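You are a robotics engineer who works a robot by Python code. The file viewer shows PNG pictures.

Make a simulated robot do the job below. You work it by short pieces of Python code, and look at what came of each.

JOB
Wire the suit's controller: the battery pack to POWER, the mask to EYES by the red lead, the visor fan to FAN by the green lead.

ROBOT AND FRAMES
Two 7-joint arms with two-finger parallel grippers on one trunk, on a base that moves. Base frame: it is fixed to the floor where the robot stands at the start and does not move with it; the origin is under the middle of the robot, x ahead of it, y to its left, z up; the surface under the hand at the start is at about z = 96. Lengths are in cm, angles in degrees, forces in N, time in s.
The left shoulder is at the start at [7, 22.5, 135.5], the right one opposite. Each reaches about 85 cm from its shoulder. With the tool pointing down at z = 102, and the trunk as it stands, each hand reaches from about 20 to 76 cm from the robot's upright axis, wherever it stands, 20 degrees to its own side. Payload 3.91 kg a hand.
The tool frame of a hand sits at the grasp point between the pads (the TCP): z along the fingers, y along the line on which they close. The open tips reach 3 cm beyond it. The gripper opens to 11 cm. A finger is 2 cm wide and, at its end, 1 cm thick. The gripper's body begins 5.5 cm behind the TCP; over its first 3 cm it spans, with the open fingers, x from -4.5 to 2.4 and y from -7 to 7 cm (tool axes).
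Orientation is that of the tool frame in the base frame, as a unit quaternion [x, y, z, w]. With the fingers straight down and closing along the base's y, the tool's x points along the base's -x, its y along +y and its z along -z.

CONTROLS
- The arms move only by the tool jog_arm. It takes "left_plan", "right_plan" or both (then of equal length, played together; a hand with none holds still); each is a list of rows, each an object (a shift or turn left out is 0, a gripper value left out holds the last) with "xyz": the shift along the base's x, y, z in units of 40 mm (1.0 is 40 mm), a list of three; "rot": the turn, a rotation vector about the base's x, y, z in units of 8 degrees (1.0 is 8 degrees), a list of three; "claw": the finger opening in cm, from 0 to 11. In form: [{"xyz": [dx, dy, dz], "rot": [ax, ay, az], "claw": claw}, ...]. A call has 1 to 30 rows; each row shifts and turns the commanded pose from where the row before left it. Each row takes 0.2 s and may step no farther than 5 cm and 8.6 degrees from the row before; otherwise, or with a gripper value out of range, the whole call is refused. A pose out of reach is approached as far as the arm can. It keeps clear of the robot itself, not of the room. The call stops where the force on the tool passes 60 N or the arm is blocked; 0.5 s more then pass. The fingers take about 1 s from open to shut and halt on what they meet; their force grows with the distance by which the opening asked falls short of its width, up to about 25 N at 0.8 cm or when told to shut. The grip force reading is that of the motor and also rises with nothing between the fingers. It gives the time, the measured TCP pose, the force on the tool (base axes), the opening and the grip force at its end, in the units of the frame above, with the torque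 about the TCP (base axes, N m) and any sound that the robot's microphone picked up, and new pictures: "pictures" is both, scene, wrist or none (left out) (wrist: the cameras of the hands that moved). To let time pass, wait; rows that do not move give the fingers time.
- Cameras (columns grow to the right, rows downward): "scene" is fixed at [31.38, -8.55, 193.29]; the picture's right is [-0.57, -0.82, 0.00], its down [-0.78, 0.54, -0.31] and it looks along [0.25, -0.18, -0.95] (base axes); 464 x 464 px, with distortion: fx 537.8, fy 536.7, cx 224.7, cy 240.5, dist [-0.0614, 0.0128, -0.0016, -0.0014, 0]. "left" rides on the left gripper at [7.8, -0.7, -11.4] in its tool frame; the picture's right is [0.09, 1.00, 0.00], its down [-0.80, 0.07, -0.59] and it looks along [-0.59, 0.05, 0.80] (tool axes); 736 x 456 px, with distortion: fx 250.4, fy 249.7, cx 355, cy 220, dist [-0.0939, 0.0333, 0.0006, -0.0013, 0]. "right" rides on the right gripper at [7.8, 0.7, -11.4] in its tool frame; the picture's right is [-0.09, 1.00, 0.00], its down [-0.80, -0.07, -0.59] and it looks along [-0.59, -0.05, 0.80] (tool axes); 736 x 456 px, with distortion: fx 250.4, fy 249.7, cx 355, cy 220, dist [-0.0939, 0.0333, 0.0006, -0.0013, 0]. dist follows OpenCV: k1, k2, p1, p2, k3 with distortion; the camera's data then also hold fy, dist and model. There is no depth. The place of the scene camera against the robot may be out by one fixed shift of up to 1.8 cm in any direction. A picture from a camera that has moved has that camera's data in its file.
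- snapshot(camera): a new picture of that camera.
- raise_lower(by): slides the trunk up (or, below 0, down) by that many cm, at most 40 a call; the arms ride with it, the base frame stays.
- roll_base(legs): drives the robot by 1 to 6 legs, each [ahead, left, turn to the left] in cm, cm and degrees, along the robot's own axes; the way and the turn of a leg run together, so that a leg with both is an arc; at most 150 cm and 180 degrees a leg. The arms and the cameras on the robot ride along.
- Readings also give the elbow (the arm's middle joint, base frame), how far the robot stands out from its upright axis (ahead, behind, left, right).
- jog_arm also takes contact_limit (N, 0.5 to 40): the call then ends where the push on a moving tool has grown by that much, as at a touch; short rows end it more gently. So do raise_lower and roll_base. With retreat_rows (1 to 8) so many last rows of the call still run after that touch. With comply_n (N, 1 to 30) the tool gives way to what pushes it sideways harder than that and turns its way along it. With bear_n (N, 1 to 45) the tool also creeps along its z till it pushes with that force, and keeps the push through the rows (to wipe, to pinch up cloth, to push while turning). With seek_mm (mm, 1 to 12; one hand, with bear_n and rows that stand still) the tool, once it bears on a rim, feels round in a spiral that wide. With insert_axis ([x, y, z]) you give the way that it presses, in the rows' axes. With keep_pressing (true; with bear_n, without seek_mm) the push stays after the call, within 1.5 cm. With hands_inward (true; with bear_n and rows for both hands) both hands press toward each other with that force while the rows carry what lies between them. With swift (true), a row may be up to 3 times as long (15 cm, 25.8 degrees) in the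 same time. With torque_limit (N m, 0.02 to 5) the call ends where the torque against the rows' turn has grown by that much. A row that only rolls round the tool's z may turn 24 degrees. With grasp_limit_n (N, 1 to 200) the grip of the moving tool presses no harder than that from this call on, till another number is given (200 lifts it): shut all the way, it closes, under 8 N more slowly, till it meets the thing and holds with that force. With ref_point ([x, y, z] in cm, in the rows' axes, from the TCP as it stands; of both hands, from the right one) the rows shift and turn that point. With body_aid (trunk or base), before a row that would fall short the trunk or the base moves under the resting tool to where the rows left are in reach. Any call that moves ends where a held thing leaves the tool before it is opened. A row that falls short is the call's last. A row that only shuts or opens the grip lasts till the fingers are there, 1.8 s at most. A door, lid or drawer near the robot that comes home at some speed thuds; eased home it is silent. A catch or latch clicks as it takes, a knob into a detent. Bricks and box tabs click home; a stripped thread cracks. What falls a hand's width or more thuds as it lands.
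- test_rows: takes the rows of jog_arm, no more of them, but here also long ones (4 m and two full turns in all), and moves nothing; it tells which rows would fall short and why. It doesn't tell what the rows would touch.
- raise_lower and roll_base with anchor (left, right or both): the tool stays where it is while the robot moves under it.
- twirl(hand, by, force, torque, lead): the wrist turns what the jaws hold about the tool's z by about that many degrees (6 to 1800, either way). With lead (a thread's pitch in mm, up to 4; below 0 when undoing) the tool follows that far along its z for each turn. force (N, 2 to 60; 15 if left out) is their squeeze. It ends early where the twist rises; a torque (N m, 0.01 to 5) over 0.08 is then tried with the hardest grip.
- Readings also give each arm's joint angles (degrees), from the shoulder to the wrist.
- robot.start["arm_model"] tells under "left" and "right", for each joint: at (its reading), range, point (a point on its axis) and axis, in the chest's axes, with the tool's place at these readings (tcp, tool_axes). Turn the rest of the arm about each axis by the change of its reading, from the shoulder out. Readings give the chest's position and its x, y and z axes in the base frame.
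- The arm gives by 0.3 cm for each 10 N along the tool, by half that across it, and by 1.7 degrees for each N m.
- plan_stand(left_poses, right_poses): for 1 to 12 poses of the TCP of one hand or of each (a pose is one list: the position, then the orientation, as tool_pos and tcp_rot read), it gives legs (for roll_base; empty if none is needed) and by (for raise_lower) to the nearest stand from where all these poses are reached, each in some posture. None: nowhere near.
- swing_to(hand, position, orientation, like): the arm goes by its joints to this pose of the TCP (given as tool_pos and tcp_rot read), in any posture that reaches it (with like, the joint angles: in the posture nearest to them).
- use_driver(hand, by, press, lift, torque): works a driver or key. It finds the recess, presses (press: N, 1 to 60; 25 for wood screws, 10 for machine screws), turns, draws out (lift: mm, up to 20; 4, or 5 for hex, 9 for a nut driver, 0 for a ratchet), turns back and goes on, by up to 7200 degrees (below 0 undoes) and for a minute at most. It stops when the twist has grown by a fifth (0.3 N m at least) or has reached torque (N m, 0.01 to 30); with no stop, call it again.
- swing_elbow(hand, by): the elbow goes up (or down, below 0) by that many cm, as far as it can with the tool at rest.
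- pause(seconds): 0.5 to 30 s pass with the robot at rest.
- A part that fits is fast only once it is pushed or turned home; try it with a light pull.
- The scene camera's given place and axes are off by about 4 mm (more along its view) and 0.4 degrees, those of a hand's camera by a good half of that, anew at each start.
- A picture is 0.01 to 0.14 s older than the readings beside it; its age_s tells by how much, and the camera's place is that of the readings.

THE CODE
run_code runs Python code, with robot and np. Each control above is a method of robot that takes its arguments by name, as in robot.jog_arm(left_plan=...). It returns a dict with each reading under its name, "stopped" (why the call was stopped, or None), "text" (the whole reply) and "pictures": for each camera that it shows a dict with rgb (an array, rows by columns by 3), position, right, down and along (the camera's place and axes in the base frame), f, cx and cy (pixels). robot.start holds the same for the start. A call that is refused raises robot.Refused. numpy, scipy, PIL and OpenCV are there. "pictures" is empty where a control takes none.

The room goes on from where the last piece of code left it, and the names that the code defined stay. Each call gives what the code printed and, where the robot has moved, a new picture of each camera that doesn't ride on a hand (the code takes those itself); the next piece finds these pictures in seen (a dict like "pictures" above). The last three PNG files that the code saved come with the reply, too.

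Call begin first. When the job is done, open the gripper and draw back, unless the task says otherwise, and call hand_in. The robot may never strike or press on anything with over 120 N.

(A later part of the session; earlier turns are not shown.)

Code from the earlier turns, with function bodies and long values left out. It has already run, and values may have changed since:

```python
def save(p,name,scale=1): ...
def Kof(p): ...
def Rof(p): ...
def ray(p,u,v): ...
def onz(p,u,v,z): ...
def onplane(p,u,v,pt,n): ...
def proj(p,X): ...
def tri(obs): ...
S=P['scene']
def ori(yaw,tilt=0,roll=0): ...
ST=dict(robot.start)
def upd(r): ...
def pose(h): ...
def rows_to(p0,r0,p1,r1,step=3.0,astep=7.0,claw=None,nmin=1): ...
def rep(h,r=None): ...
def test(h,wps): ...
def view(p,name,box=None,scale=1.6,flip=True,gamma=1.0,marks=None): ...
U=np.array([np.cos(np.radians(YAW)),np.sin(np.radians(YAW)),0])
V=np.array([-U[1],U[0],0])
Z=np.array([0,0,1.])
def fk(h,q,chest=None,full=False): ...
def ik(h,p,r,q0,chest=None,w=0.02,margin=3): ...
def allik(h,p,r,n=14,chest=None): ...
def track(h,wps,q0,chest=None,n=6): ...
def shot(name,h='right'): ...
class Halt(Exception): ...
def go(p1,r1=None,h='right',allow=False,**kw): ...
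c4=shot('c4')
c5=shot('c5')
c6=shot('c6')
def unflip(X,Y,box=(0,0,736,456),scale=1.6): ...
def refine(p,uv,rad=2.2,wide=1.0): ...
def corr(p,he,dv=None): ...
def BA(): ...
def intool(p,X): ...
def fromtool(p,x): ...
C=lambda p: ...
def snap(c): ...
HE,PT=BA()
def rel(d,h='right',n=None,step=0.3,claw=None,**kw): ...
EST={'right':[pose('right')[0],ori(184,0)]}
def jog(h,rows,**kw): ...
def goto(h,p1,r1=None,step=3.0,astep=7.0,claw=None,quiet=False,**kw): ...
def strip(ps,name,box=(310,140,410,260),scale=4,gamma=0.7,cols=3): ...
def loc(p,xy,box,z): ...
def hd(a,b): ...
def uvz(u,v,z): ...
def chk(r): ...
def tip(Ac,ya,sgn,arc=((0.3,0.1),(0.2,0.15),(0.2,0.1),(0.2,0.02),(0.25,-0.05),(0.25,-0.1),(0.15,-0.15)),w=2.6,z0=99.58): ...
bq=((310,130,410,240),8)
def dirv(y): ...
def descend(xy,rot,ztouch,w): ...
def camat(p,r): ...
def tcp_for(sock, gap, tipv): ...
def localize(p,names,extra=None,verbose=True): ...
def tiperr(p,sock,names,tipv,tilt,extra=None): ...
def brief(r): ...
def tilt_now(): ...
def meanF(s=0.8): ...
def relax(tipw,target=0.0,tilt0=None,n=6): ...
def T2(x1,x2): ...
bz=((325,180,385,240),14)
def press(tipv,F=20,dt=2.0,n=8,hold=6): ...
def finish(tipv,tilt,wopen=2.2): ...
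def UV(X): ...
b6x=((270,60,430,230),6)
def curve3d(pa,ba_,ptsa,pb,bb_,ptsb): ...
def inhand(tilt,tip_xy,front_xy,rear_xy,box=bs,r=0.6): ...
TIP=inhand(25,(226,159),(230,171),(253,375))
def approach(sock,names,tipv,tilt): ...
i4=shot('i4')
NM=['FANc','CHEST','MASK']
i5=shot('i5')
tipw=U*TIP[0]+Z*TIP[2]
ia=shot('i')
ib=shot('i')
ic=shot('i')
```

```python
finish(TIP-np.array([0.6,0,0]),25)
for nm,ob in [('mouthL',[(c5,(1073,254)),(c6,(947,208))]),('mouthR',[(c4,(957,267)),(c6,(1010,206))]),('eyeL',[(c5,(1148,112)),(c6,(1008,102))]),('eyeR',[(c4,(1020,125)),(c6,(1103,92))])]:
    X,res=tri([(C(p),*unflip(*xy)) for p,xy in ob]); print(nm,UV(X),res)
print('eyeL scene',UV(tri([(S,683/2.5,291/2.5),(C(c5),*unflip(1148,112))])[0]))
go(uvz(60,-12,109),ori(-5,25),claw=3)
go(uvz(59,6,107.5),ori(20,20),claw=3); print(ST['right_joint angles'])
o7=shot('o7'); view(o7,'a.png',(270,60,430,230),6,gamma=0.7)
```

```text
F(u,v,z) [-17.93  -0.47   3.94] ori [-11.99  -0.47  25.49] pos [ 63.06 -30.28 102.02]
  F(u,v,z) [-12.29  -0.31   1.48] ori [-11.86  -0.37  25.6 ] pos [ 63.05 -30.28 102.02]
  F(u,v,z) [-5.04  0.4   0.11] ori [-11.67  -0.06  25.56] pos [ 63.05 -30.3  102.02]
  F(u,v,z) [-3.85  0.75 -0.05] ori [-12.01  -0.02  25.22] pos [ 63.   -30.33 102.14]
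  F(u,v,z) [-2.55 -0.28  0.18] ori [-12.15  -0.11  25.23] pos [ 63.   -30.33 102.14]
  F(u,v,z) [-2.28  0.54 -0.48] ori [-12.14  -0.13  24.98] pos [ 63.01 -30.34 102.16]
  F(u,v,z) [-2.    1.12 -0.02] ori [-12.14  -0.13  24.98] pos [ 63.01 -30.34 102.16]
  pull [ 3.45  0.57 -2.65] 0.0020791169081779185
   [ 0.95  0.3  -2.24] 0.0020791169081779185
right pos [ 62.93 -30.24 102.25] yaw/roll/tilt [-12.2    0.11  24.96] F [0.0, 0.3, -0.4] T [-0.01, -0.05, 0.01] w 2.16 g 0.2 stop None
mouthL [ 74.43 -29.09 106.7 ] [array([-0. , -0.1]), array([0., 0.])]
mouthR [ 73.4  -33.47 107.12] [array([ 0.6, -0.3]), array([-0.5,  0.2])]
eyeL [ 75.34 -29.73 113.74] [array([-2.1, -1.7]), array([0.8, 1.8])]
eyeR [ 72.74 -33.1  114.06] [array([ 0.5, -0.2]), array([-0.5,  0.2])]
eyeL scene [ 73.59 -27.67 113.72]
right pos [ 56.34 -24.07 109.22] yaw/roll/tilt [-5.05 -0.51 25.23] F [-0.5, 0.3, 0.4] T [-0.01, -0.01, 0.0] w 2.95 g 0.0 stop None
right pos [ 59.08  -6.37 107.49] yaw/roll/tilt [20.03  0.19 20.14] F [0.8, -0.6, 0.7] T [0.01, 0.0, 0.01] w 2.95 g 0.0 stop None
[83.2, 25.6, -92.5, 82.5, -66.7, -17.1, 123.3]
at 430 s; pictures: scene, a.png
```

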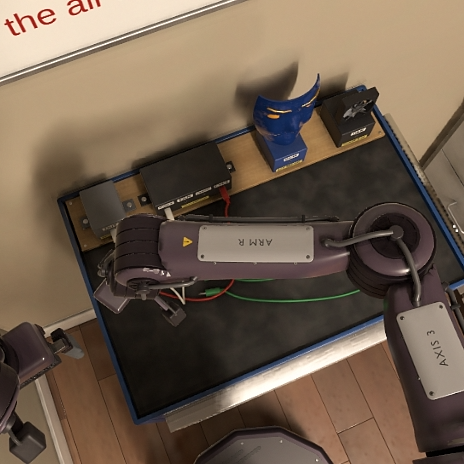

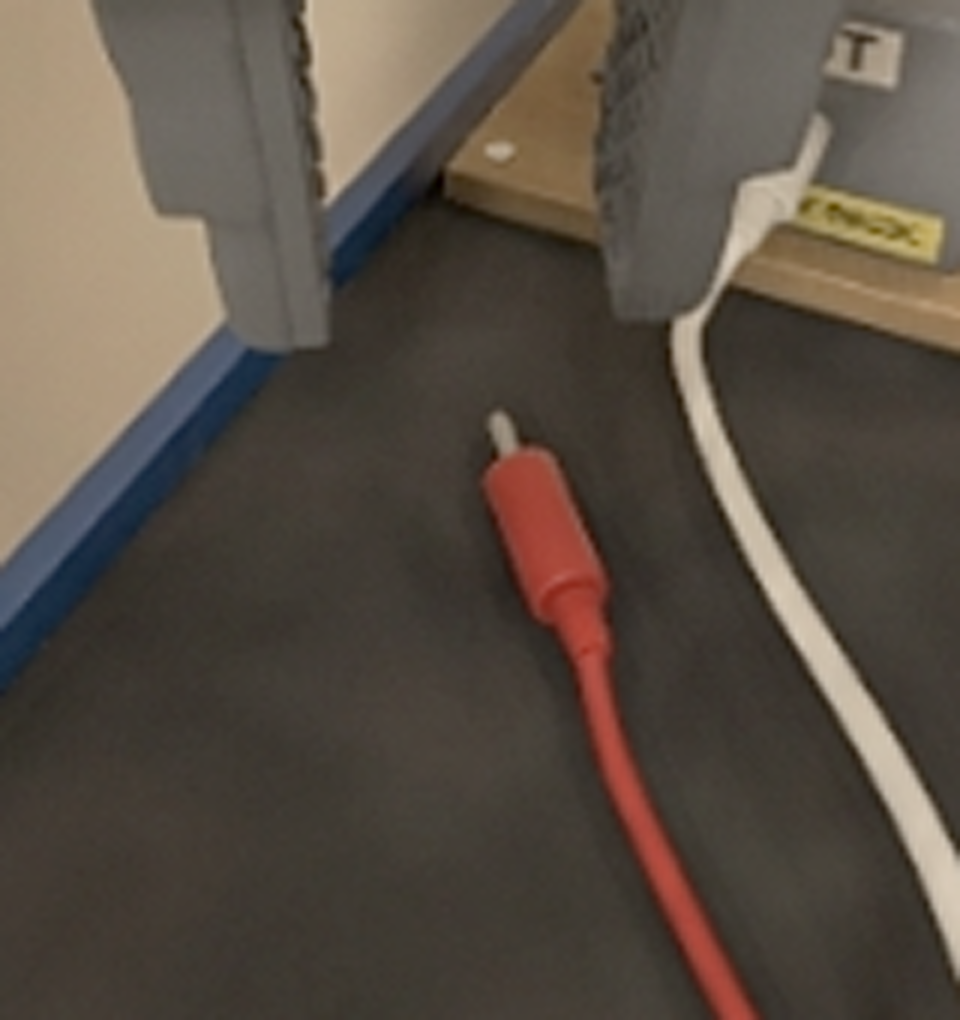

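```python
Rf=loc(o7,(521,449),b6x,97.1);Rb=loc(o7,(565,582),b6x,97.1);Rt=loc(o7,(500,420),b6x,96.55);Rr=loc(o7,(592,652),b6x,96.55); yr=hd(Rt,Rr); d=dirv(yr)
print(UV(Rf),UV(Rb),UV(Rt),UV(Rr),hd(Rf,Rb),yr)
t=Rt-(1.28+2.55)*d
go([t[0],t[1],105],ori(yr,25),claw=2.0)
go([t[0],t[1],100.4],step=0.6,contact_limit=3)
r1=shot('r1'); view(r1,'a.png',*bq,gamma=0.7,marks=proj(C(r1),[Rt,Rr]))
```

```text
[63.57  7.6  97.1 ] [61.54  5.94 97.1 ] [64.44  8.4  96.55] [60.97  5.26 96.55] 27.2908237945405 30.216548854676546
right pos [ 61.53  -7.09 104.8 ] yaw/roll/tilt [30.49 -0.14 25.1 ] F [1.0, 0.7, 0.3] T [0.01, -0.01, 0.02] w 1.98 g 0.0 stop None
right pos [ 61.41  -7.15 100.24] yaw/roll/tilt [30.36 -0.19 24.97] F [-0.3, 0.4, -0.3] T [0.01, 0.0, -0.01] w 1.98 g 0.2 stop None
at 434 s; pictures: scene, a.png
```

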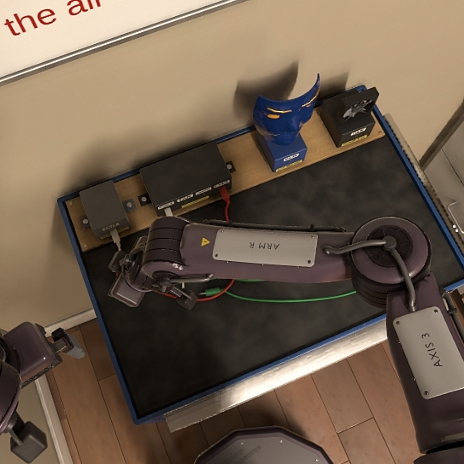

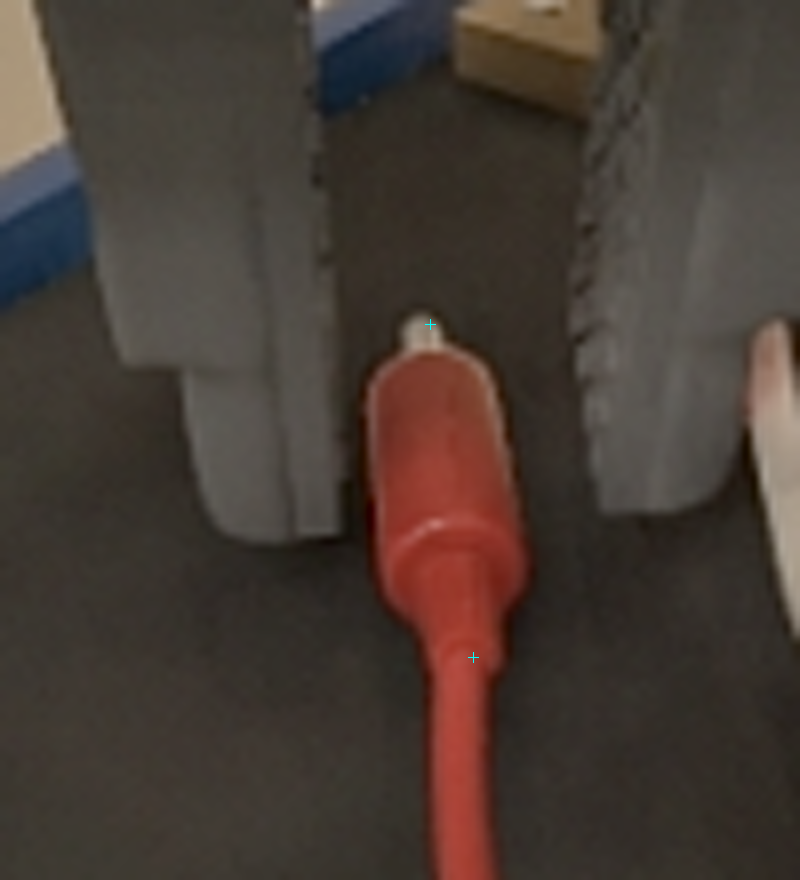

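```python
def grip_here(side=0.0,fwd=0.0):
    q=EST['right'][1]; l=q.apply([0,1,0]); l[2]=0; dd=np.array([l[1],-l[0],0])
    p=EST['right'][0]+l*side+dd*fwd
    go([p[0],p[1],99.55],step=0.25,contact_limit=3,quiet=True)
    r=jog('right',rel(-Z*0.7,n=14),contact_limit=2); rep('right')
    ps=[shot('x')]
    jog('right',[{'claw':0},{'claw':0},{'claw':0}],grasp_limit_n=200); rep('right')
    ps.append(shot('g1'))
    jog('right',rel(Z*1.5,n=5),contact_limit=4); rep('right'); ps.append(shot('g2'))
    strip(ps,'a.png',box=(320,150,400,240),scale=5); return ps
ps=grip_here(0.18,0.0)
```

```text
right pos [61.36 -7.09 99.12] yaw/roll/tilt [30.5  -0.08 24.88] F [-0.4, 1.2, 0.7] T [-0.01, -0.01, 0.0] w 1.98 g 0.4 stop stopped in row 12 (right hand): the force on the tool changed by as much as was asked; the commanded pose now lies on the row's line, as far along as the tool got
right pos [61.41 -7.04 99.13] yaw/roll/tilt [30.61 -0.1  24.87] F [0.6, -0.4, -0.9] T [0.01, -0.01, -0.01] w 1.05 g 25.2 stop None
right pos [ 61.32  -7.01 100.57] yaw/roll/tilt [30.36 -0.19 24.97] F [0.4, -0.5, -0.3] T [-0.03, 0.0, 0.0] w 1.05 g 24.7 stop None
at 440 s; pictures: scene, a.png
```

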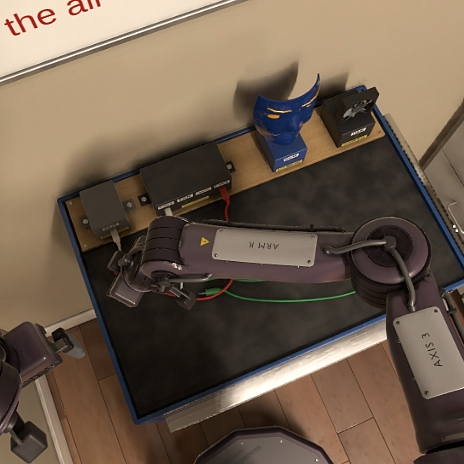

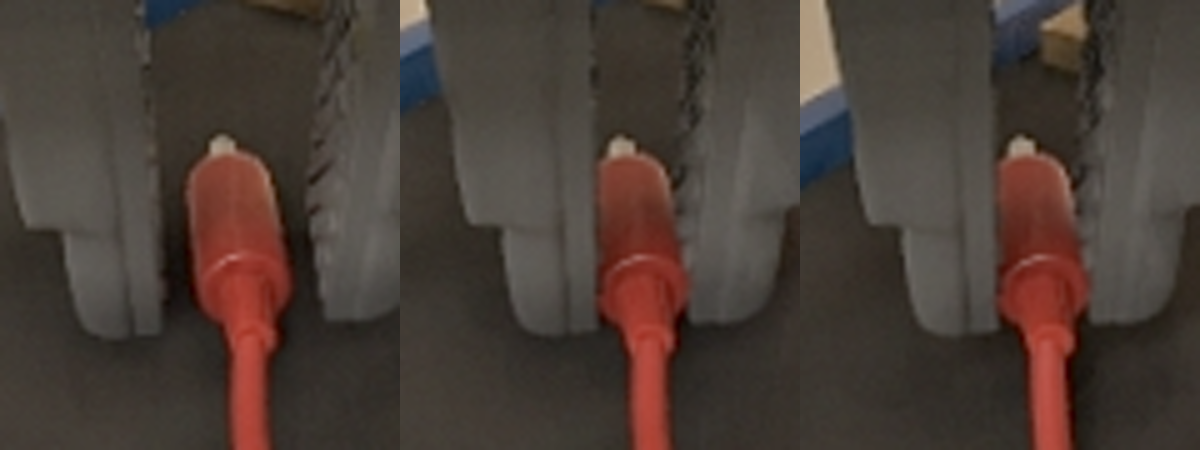

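```python
TIP=inhand(25,(222,146),(227,153),(250,338)); print(TIP)
go(uvz(52,6,105),ori(20,25),step=1.0,astep=4)
go(uvz(48,-2,114),ori(10,25),step=1.0,astep=4)
l2=snap('left'); view(l2,'a.png',(80,0,350,230),4,flip=False,gamma=0.8)
go(uvz(50,-16,118),ori(0,25),step=1.0,astep=4)
go(uvz(54,-30,112),ori(-12,25),step=1.0,astep=4)
go(uvz(62,-31,104),ori(-12,25),step=1.0,astep=4); print(ST['right_joint angles'])
l2=snap('left'); view(l2,'b.png',(50,0,350,230),3.6,flip=False,gamma=0.8)
i1=shot('i1'); view(i1,'c.png',gamma=0.8)
```

```text
tip ball centre [ 3.81 -0.02  0.6 ] front top [ 2.61 -0.01  1.2 ] rear [-0.67  0.    0.6 ] len 4.652324648839857 pin 1.3680490838513588 finger front 2.1741625722587483
[ 3.98 -0.02 -2.54]
right pos [ 52.12  -4.87 105.09] yaw/roll/tilt [20.25  0.32 25.17] F [0.7, -0.7, 0.0] T [0.01, 0.01, 0.0] w 1.05 g 25.3 stop None
right pos [ 46.47 -12.01 113.92] yaw/roll/tilt [ 9.91  0.14 25.18] F [0.5, 0.8, 0.8] T [-0.02, -0.02, 0.03] w 1.05 g 24.6 stop None
right pos [ 45.79 -26.09 118.04] yaw/roll/tilt [-0.11  0.02 25.07] F [-0.1, 0.4, 0.5] T [0.01, 0.03, 0.02] w 1.05 g 25.1 stop None
right pos [ 46.53 -40.65 111.97] yaw/roll/tilt [-12.21   0.14  25.21] F [0.6, -0.3, -0.2] T [-0.03, 0.02, 0.01] w 1.05 g 24.9 stop None
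right pos [ 54.42 -43.29 103.85] yaw/roll/tilt [-12.09   0.1   25.07] F [0.0, -0.2, 0.4] T [-0.04, 0.05, 0.03] w 1.05 g 25.3 stop None
[85.0, 72.5, -105.6, 93.1, -47.6, -15.5, 118.9]
at 456 s; pictures: scene, a.png, b.png, c.png
```

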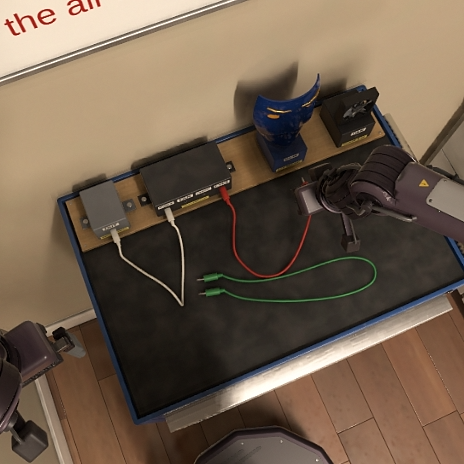

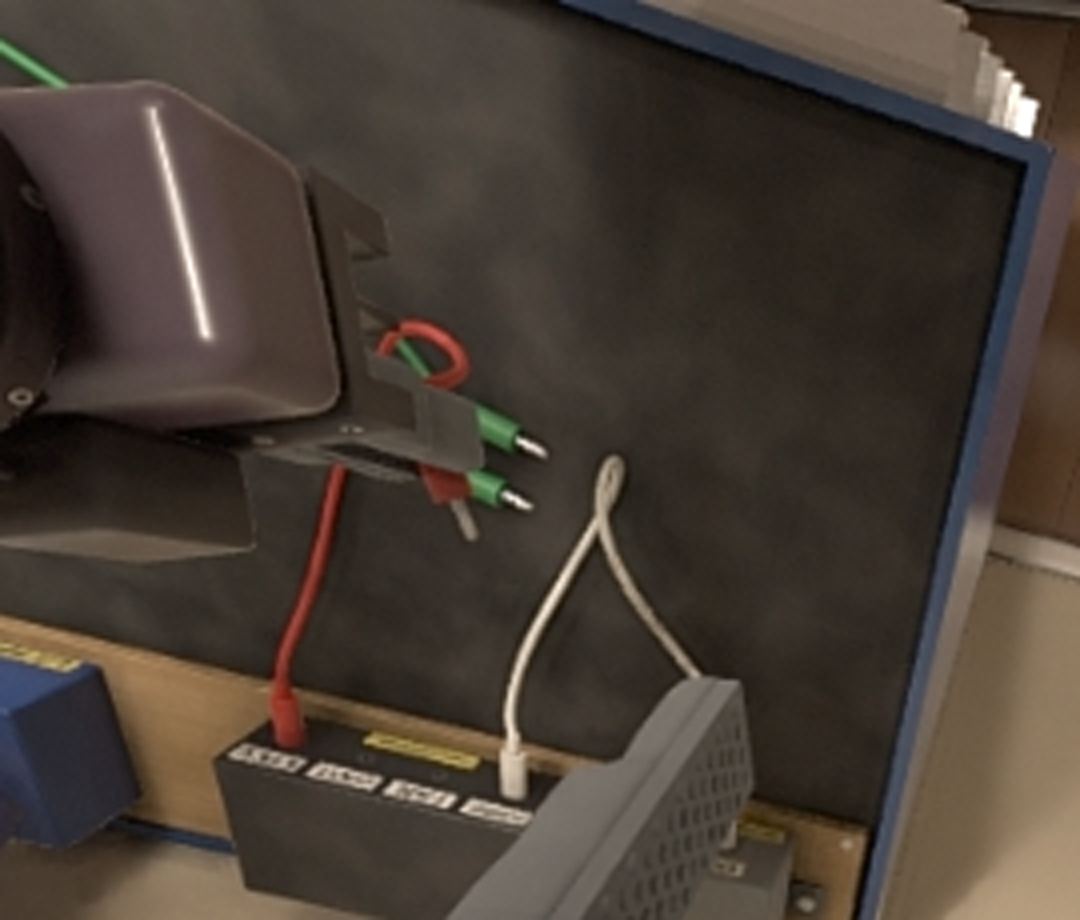

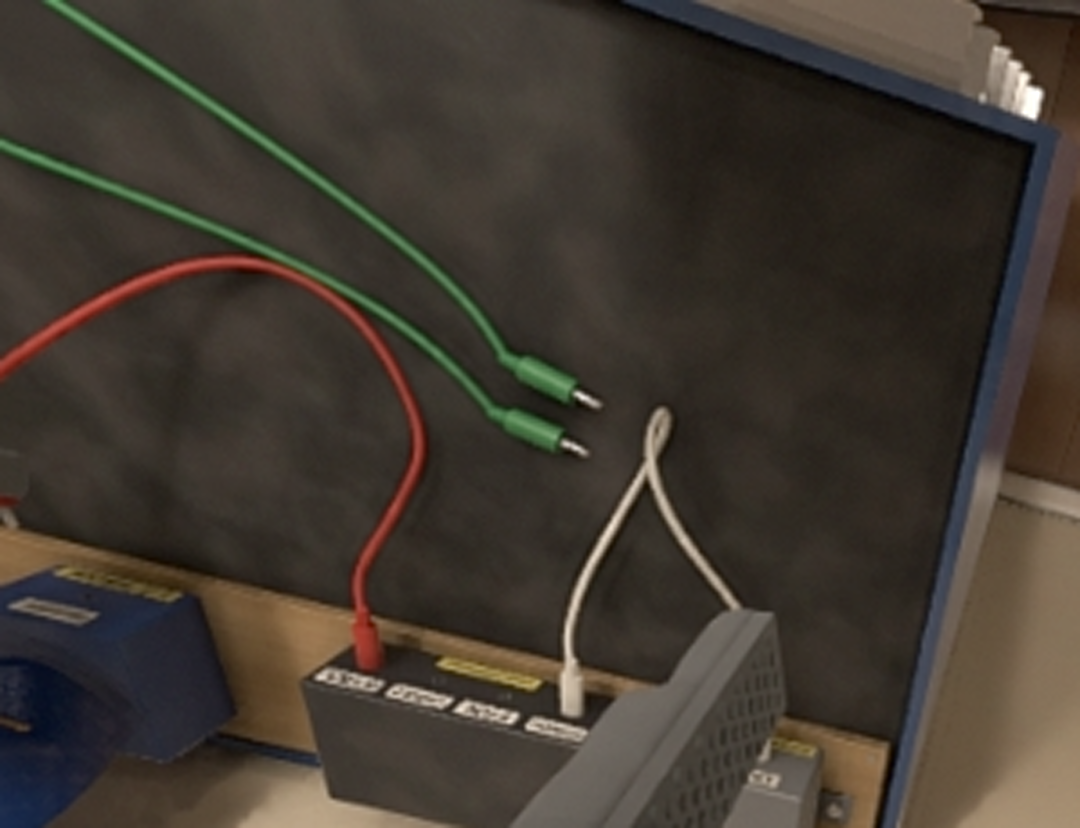

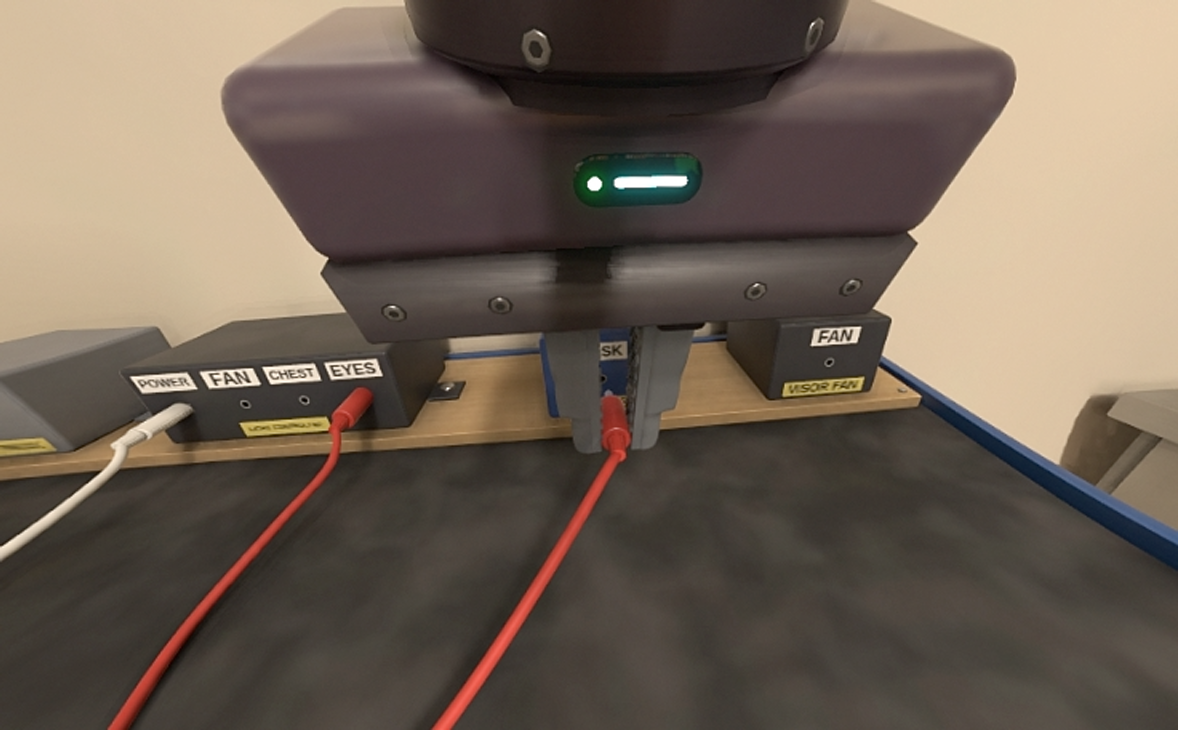

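```python
OFF=np.array([0.1,0.01,-0.13])
NM=['FANc','CHEST','FAN']
i2,i3,e=approach('MASK',NM,TIP,25)
strip([i2,i3],'a.png',box=(330,180,380,240),scale=11,gamma=0.6)
```

```text
right pos [ 57.76 -43.93 101.73] yaw/roll/tilt [-12.09   0.1   25.07] F [-0.8, 0.2, -0.5] T [0.0, -0.01, -0.01] w 1.05 g 25.3 stop None
  loc shift [ 0.01  0.07 -0.15  0.24 -0.01 -0.03] res [ 0.06  0.13 -0.08 -0.1   0.05 -0.12]
  socket - tip (u,v,z): [ 1.31 -0.07  0.18]
  loc shift [-0.07  0.04 -0.07  0.18 -0.01 -0.02] res [ 0.08  0.09 -0.08 -0.07 -0.   -0.09]
  socket - tip (u,v,z): [ 0.64  0.1  -0.17]
at 459 s; pictures: scene, a.png
```

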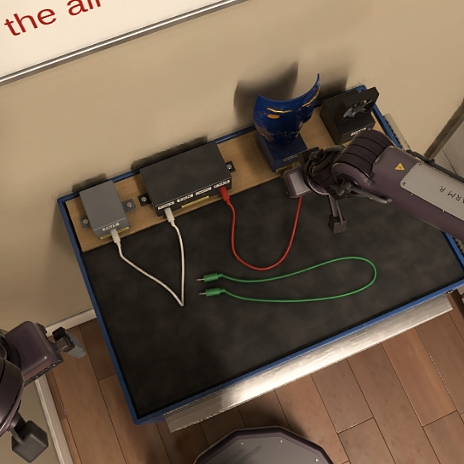

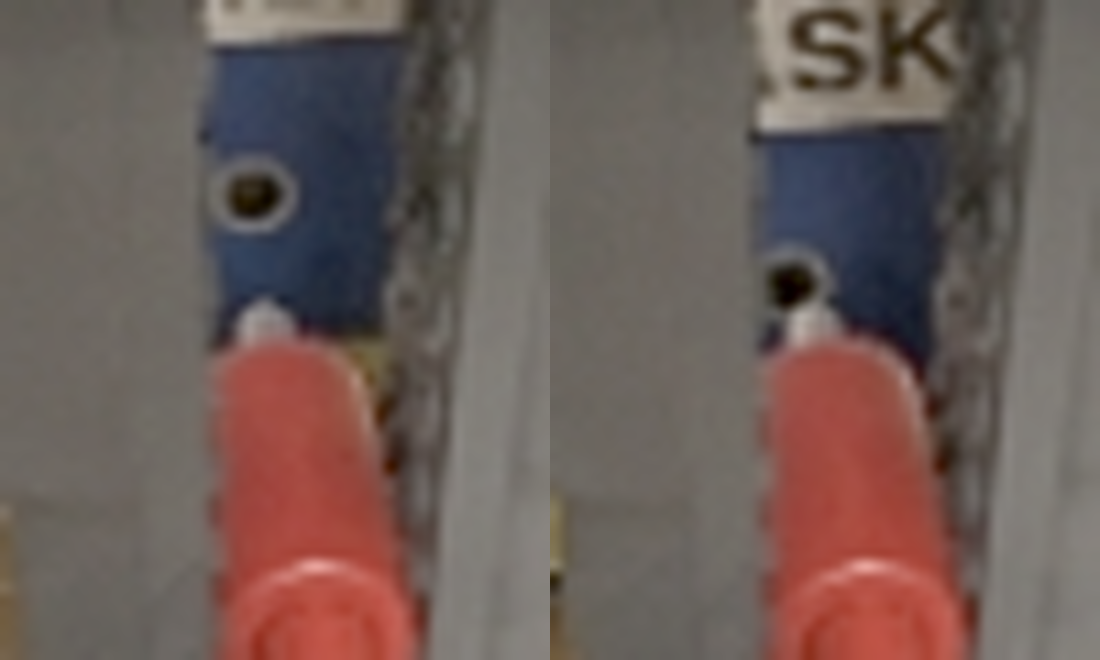

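```python
def poke(sock,names,e,tilt=25,L=1.7):
    d=e-OFF
    r=jog('right',rel(U*0.15+V*d[1]+Z*d[2],n=3)+rel(U*L,n=26),contact_limit=6); rep('right'); print('  F',meanF())
    p=shot('i'); e=tiperr(p,sock,names,TIP,tilt); return p,e
i4,e=poke('MASK',NM,e)
strip([i3,i4],'a.png',box=(330,180,380,240),scale=11,gamma=0.6)
```

```text
right pos [ 59.54 -44.34 102.14] yaw/roll/tilt [-12.19   0.24  25.08] F [-2.1, 0.6, 0.3] T [-0.01, 0.0, 0.02] w 1.05 g 24.6 stop stopped in row 24 (right hand): the force on the tool changed by as much as was asked; the commanded pose now lies on the row's line, as far along as the tool got
  F [-2.83 -0.13  0.68]
  loc shift [ 0.    0.11 -0.08  0.2  -0.03 -0.02] res [-0.01  0.01  0.04  0.03  0.04 -0.09]
  socket - tip (u,v,z): [-0.48 -0.05 -0.2 ]
at 465 s; pictures: scene, a.png
```

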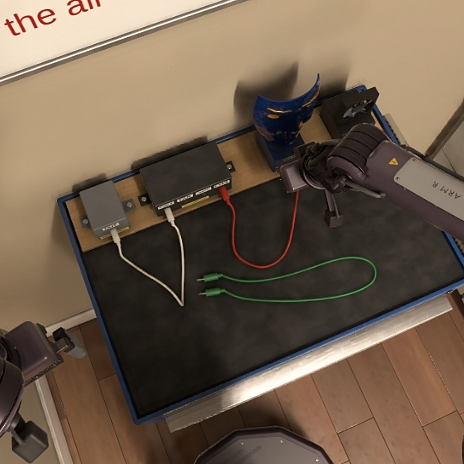

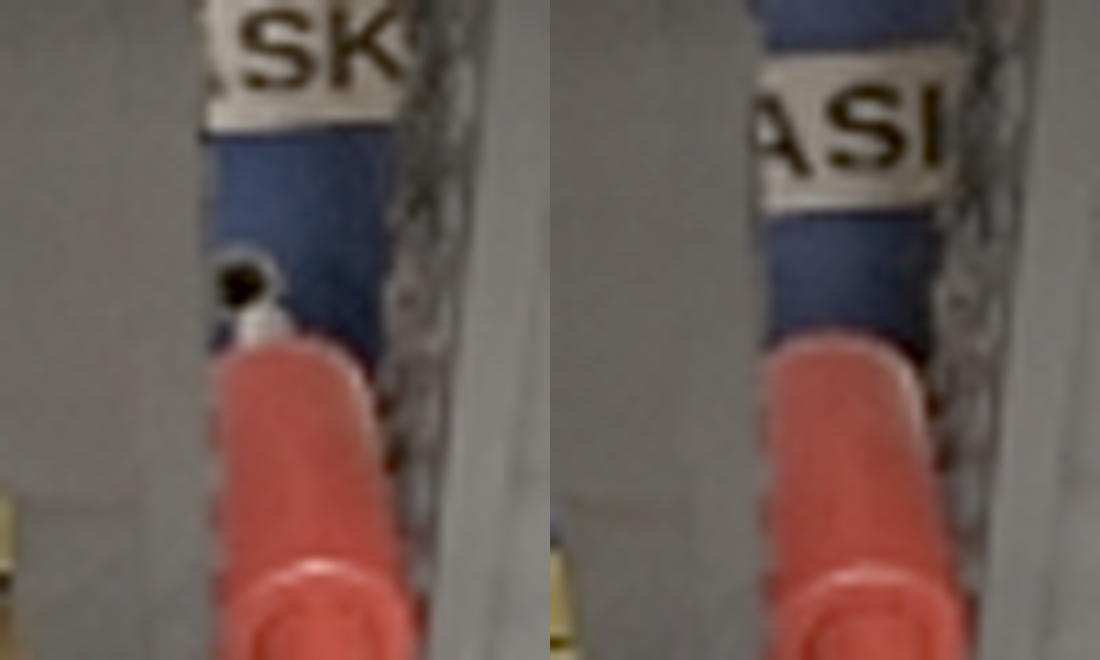

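```python
def shove(L,F=18,dt=1.2,n=20):
    tipw=U*TIP[0]+Z*TIP[2]; p_before=pose('right')[0]
    rows=[{'xyz':list(U*L/n/4),'rot':list(-V*dt/n/8)} for i in range(n)]
    r=jog('right',rows,contact_limit=F,ref_point=[float(x) for x in tipw]); rep('right')
    print('  moved',(pose('right')[0]-p_before)@np.array([U,V,Z]).T,meanF())
    EST['right']=list(pose('right')); return r
r=shove(1.4)
i5=shot('i5'); e=tiperr(i5,'MASK',NM,TIP,25)
strip([i4,i5],'a.png',box=(310,150,400,250),scale=6,gamma=0.6)
```

```text
NOTE ['heard: snap']
  big pose error [-0.76  0.25 -0.18]
right pos [ 60.15 -44.38 101.96] yaw/roll/tilt [-12.41  -0.32  24.89] F [-16.1, 2.6, 3.3] T [0.07, 0.37, -0.02] w 1.05 g 25.1 stop None
  moved [ 0.61  0.08 -0.18] [-16.95  -1.38   3.43]
  loc shift [-0.04  0.1   0.02  0.02  0.    0.14] res [ 0.06  0.07 -0.03 -0.11  0.02  0.03]
  socket - tip (u,v,z): [-1.04 -0.07 -0.11]
at 470 s; pictures: scene, a.png
```

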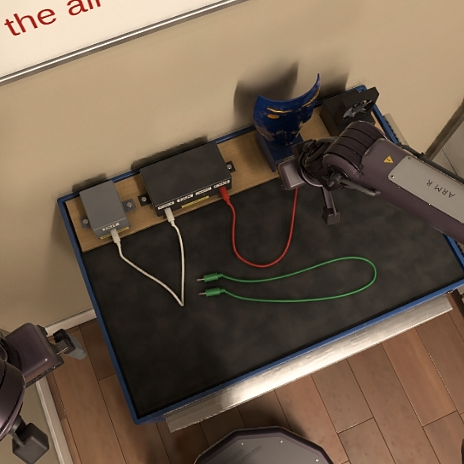

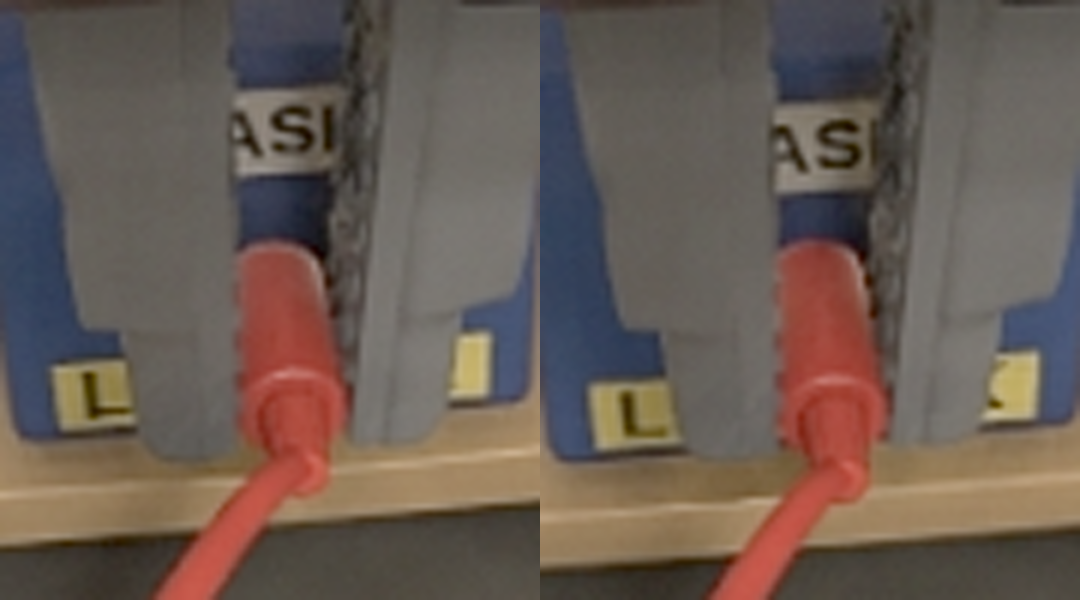

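```python
r=press(TIP,21,0.3,n=2,hold=6)
i6=shot('i6'); e=tiperr(i6,'MASK',NM,TIP,25)
finish(TIP,25)
go(uvz(58,-24,109),ori(0,25),claw=4)
m1=shot('m1'); view(m1,'b.png',(200,130,460,270),4.3,gamma=0.7)
go(uvz(55,-12,109),ori(55,15),claw=5); print(ST['right_joint angles'])
o8=shot('o8'); view(o8,'a.png',(270,60,450,230),6,gamma=0.7)
```

```text
right pos [ 60.18 -44.42 101.94] yaw/roll/tilt [-11.94  -0.27  25.22] F [-22.0, 3.2, 5.7] T [0.03, 0.44, -0.04] w 1.05 g 24.8 stop None
  moved [ 0.04 -0.03 -0.02] [82.3, 60.7, -103.9, 74.7, -46.5, -9.7, 115.0] [-0.04, -0.03, 138.92]
  loc shift [-0.04  0.09  0.02  0.1  -0.02  0.18] res [ 0.16  0.1  -0.16 -0.12  0.03  0.01]
  socket - tip (u,v,z): [-1.09 -0.07 -0.11]
  F(u,v,z) [-20.75  -1.68   5.57] ori [-11.82  -0.28  25.34] pos [ 60.27 -44.39 102.01]
  F(u,v,z) [-12.58  -0.83   0.82] ori [-11.83  -0.29  25.23] pos [ 60.29 -44.39 102.01]
  big pose error [ 0.63 -0.05 -0.05]
  F(u,v,z) [-6.42 -1.43 -0.73] ori [-12.06  -0.22  25.47] pos [ 60.28 -44.38 102.02]
  F(u,v,z) [-4.33 -1.83 -1.69] ori [-12.14  -0.07  25.57] pos [ 60.27 -44.37 102.02]
  F(u,v,z) [-2.29 -1.73 -1.61] ori [-12.31  -0.3   25.25] pos [ 60.29 -44.36 102.05]
  F(u,v,z) [-2.34 -0.91 -0.78] ori [-12.29  -0.2   25.13] pos [ 60.3  -44.37 102.06]
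  F(u,v,z) [-0.18 -0.82  0.43] ori [-12.28  -0.18  25.35] pos [ 60.29 -44.37 102.05]
  pull [ 1.19  0.14 -1.31] 0.0
   [-1.72  1.12 -1.27] 0.07262856586772251
right pos [ 60.35 -44.53 101.92] yaw/roll/tilt [-12.09   0.08  24.85] F [-0.2, 0.1, -0.2] T [-0.04, 0.01, -0.02] w 2.25 g 0.2 stop None
right pos [ 51.7  -35.54 109.16] yaw/roll/tilt [-0.16 -0.2  25.29] F [0.0, 0.7, -0.4] T [0.01, 0.01, 0.0] w 4.04 g 0.1 stop None
right pos [ 51.33 -23.07 109.26] yaw/roll/tilt [54.96  0.11 15.48] F [-0.6, 0.2, -0.1] T [0.04, 0.01, -0.01] w 5.07 g 0.1 stop None
[92.1, 57.5, -99.1, 101.7, -67.3, 2.4, 79.4]
at 492 s; pictures: scene, b.png, a.png
```

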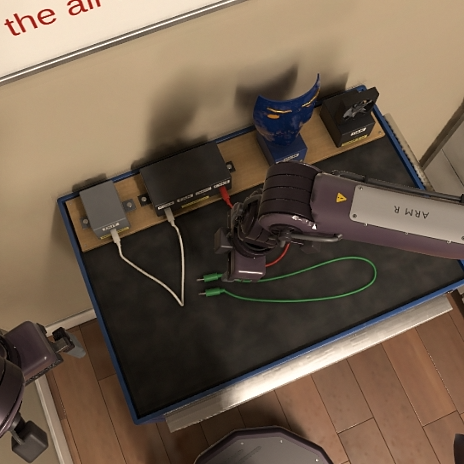

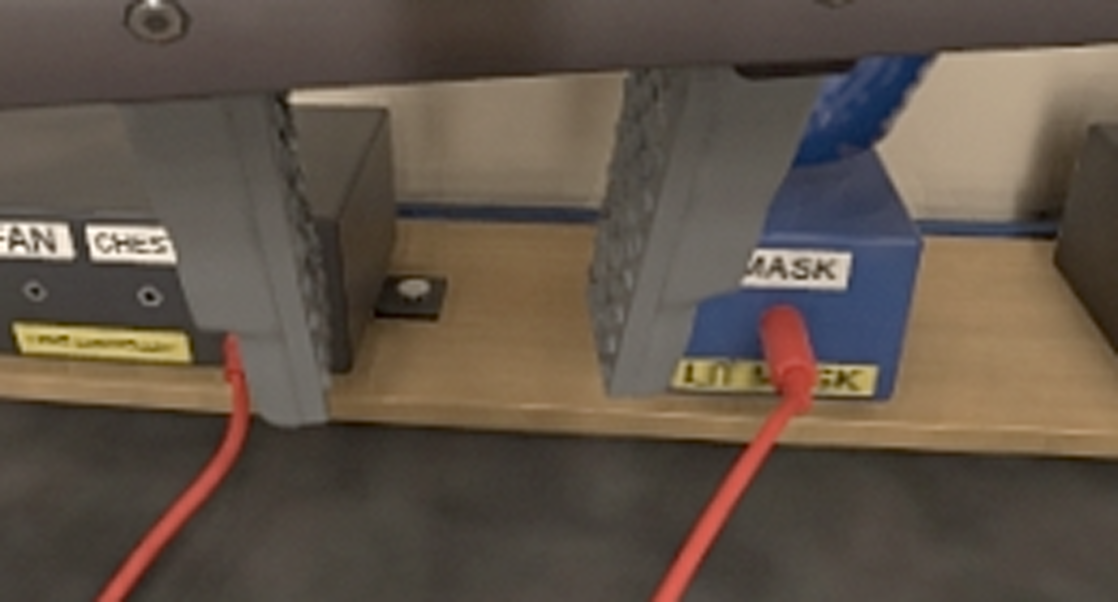

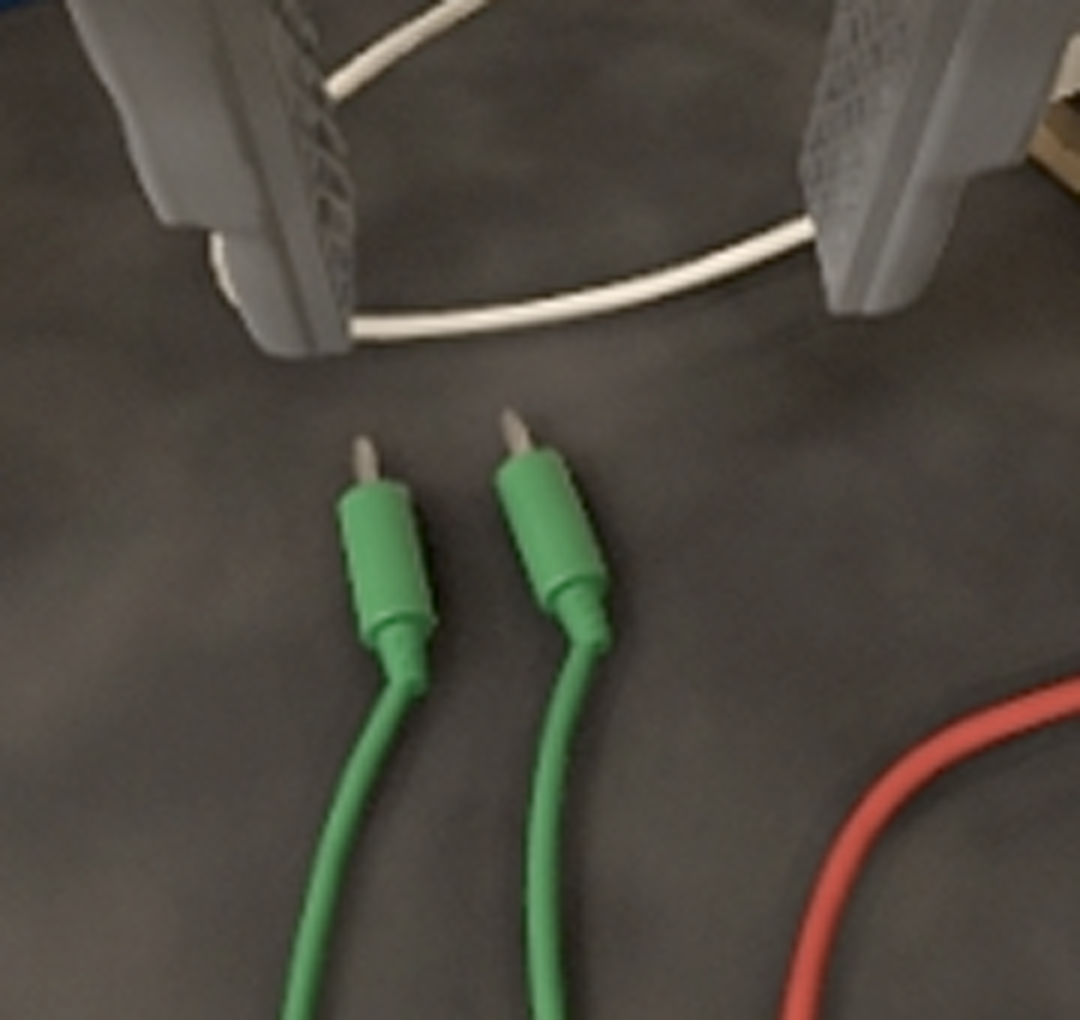

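```python
b8x=((270,60,450,230),6)
Rt=loc(o8,(513,421),b8x,96.55);Rr=loc(o8,(592,638),b8x,96.55); yr=hd(Rt,Rr); d=dirv(yr)
G2t=loc(o8,(364,447),b8x,96.55);G2r=loc(o8,(407,682),b8x,96.55)
print(UV(Rt),UV(Rr),yr,np.linalg.norm(Rt-Rr),UV(G2t),UV(G2r),hd(G2t,G2r))
t=Rt-(1.28+2.5)*d
go([t[0],t[1],105],ori(yr,25),claw=1.9)
go([t[0],t[1],100.5],step=0.6,contact_limit=3)
r1=shot('r1'); view(r1,'a.png',*bq,gamma=0.7,marks=proj(C(r1),[Rt,Rr]))
```

```text
[56.42 -5.88 96.55] [ 55.6  -10.35  96.55] 67.62163609868068 4.545279205006998 [53.83 -5.12 96.55] [52.71 -9.65 96.55] 64.06455764148079
right pos [ 52.41 -20.98 105.1 ] yaw/roll/tilt [68.1   0.   25.39] F [0.1, -1.3, -0.9] T [-0.03, -0.01, 0.01] w 1.95 g 0.0 stop None
right pos [ 52.52 -20.94 100.42] yaw/roll/tilt [68.03  0.02 25.37] F [-0.2, -1.3, -0.5] T [0.04, -0.01, 0.0] w 1.95 g 0.1 stop None
at 495 s; pictures: scene, a.png
```

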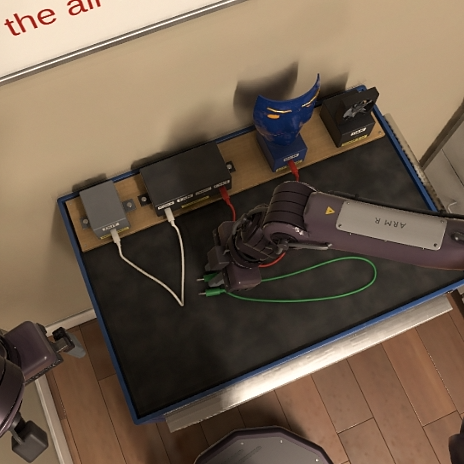

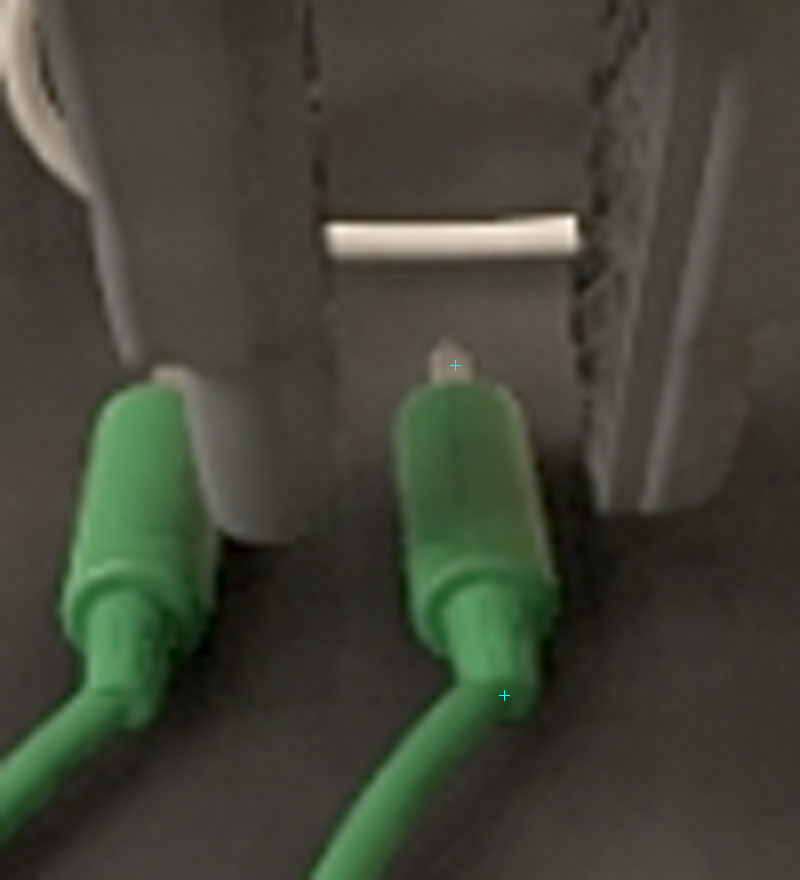

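```python
ps=grip_here(-0.12,-0.05)
```

```text
right pos [ 52.53 -21.01  99.21] yaw/roll/tilt [67.84 -0.01 25.49] F [0.1, -0.3, 0.9] T [0.0, 0.02, 0.0] w 1.95 g 0.5 stop stopped in row 11 (right hand): the force on the tool changed by as much as was asked; the commanded pose now lies on the row's line, as far along as the tool got
right pos [ 52.5  -21.    99.21] yaw/roll/tilt [67.87  0.15 25.46] F [-0.3, 0.4, -0.4] T [-0.02, 0.0, 0.0] w 1.05 g 24.9 stop None
right pos [ 52.72 -21.06 100.57] yaw/roll/tilt [67.87  0.15 25.46] F [0.1, 0.3, 0.0] T [0.03, -0.02, -0.01] w 1.05 g 25.4 stop None
at 501 s; pictures: scene, a.png
```

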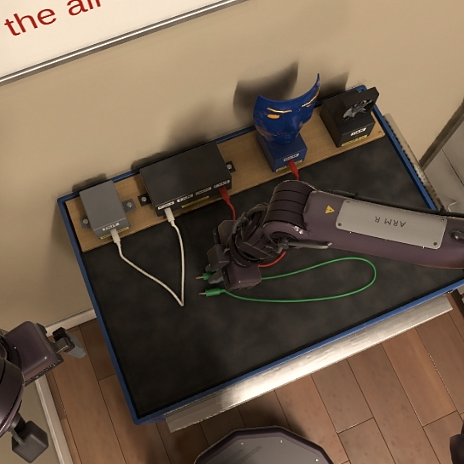

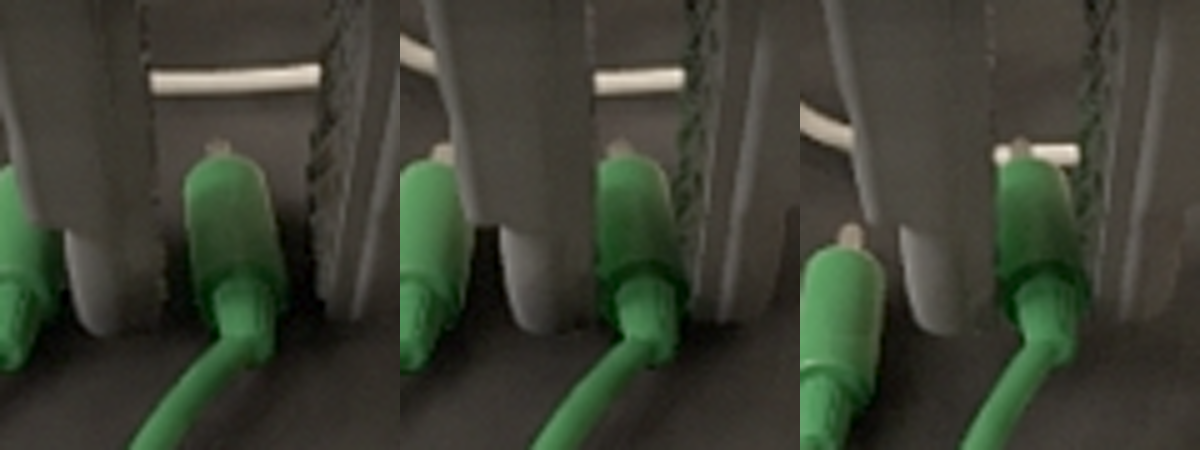

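```python
TIP=inhand(25,(220,148),(226,156),(250,347)); print(TIP)
test('right',[(uvz(52,-25,114),ori(30,25)),(uvz(56,-43,110),ori(-12,25)),(tcp_for('FAN',-2.2,TIP),ori(-12,26))])
go(uvz(54,-12,109),ori(60,25),step=1.0,astep=4)
go(uvz(52,-25,114),ori(30,25),step=1.0,astep=4)
go(uvz(56,-43,110),ori(-12,25),step=1.0,astep=4)
go(uvz(62,-45.4,104),ori(-12,25),step=1.0,astep=4); print(ST['right_joint angles'],ST['right_elbow'])
i1=shot('i1'); view(i1,'c.png',gamma=0.8)
```

```text
tip ball centre [3.76 0.02 0.6 ] front top [2.54 0.01 1.2 ] rear [-0.83  0.02  0.6 ] len 4.762108922969839 pin 1.3921679869819528 finger front 2.1741625722587483
[ 3.93  0.02 -2.54]
every row is in reach
right pos [ 50.29 -22.88 108.94] yaw/roll/tilt [59.97  0.07 24.84] F [0.3, -0.3, -0.5] T [0.02, 0.01, -0.01] w 1.05 g 25.2 stop None
right pos [ 45.64 -35.29 113.97] yaw/roll/tilt [29.66 -0.04 24.96] F [0.1, 0.3, 0.0] T [0.0, -0.02, 0.03] w 1.05 g 25.1 stop None
right pos [ 45.77 -53.77 110.04] yaw/roll/tilt [-12.14  -0.16  24.76] F [-0.1, 0.1, -0.6] T [0.0, 0.02, -0.02] w 1.05 g 25.4 stop None
right pos [ 51.25 -57.3  103.93] yaw/roll/tilt [-12.26  -0.14  24.65] F [0.0, -0.1, -0.6] T [-0.01, 0.03, 0.01] w 1.05 g 25.5 stop None
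[74.7, 82.1, -92.8, 79.8, -47.4, -3.5, 99.5] [13.04, -51.95, 137.19]
at 513 s; pictures: scene, c.png
```

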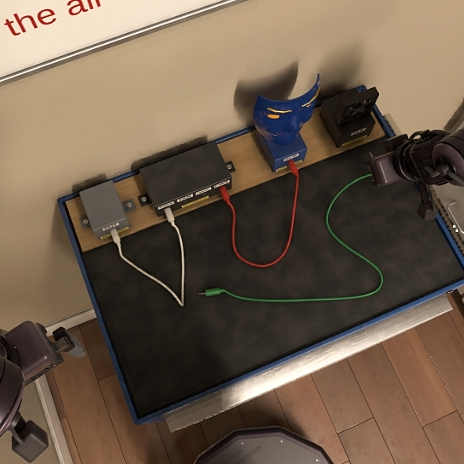

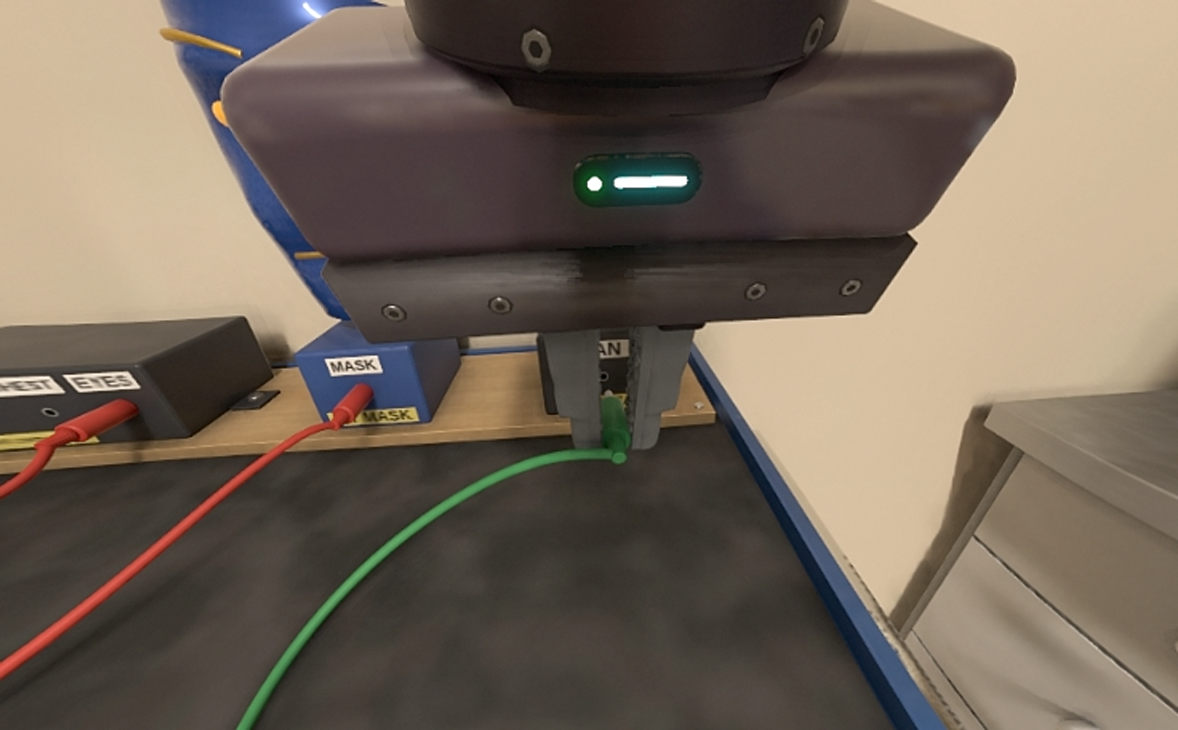

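```python
go(tcp_for('FAN',1.3,TIP)+Z*0.1,ori(-12,25),step=0.8)
i2=shot('i2'); e=tiperr(i2,'FAN',['FAN'],TIP,25)
view(i2,'a.png',*bz,gamma=0.55,marks=[refine(i2,proj(camat(*EST['right']),PT['FAN'])[0],3.2)])
```

```text
right pos [ 54.82 -58.05 101.97] yaw/roll/tilt [-12.26  -0.14  24.65] F [-0.1, 0.2, 0.2] T [0.01, 0.04, -0.03] w 1.05 g 24.9 stop None
  loc shift [-0.04  0.05 -0.09  0.01  0.03  0.01] res [ 0.02 -0.06]
  socket - tip (u,v,z): [ 1.36 -0.04 -0.  ]
at 515 s; pictures: scene, a.png
```

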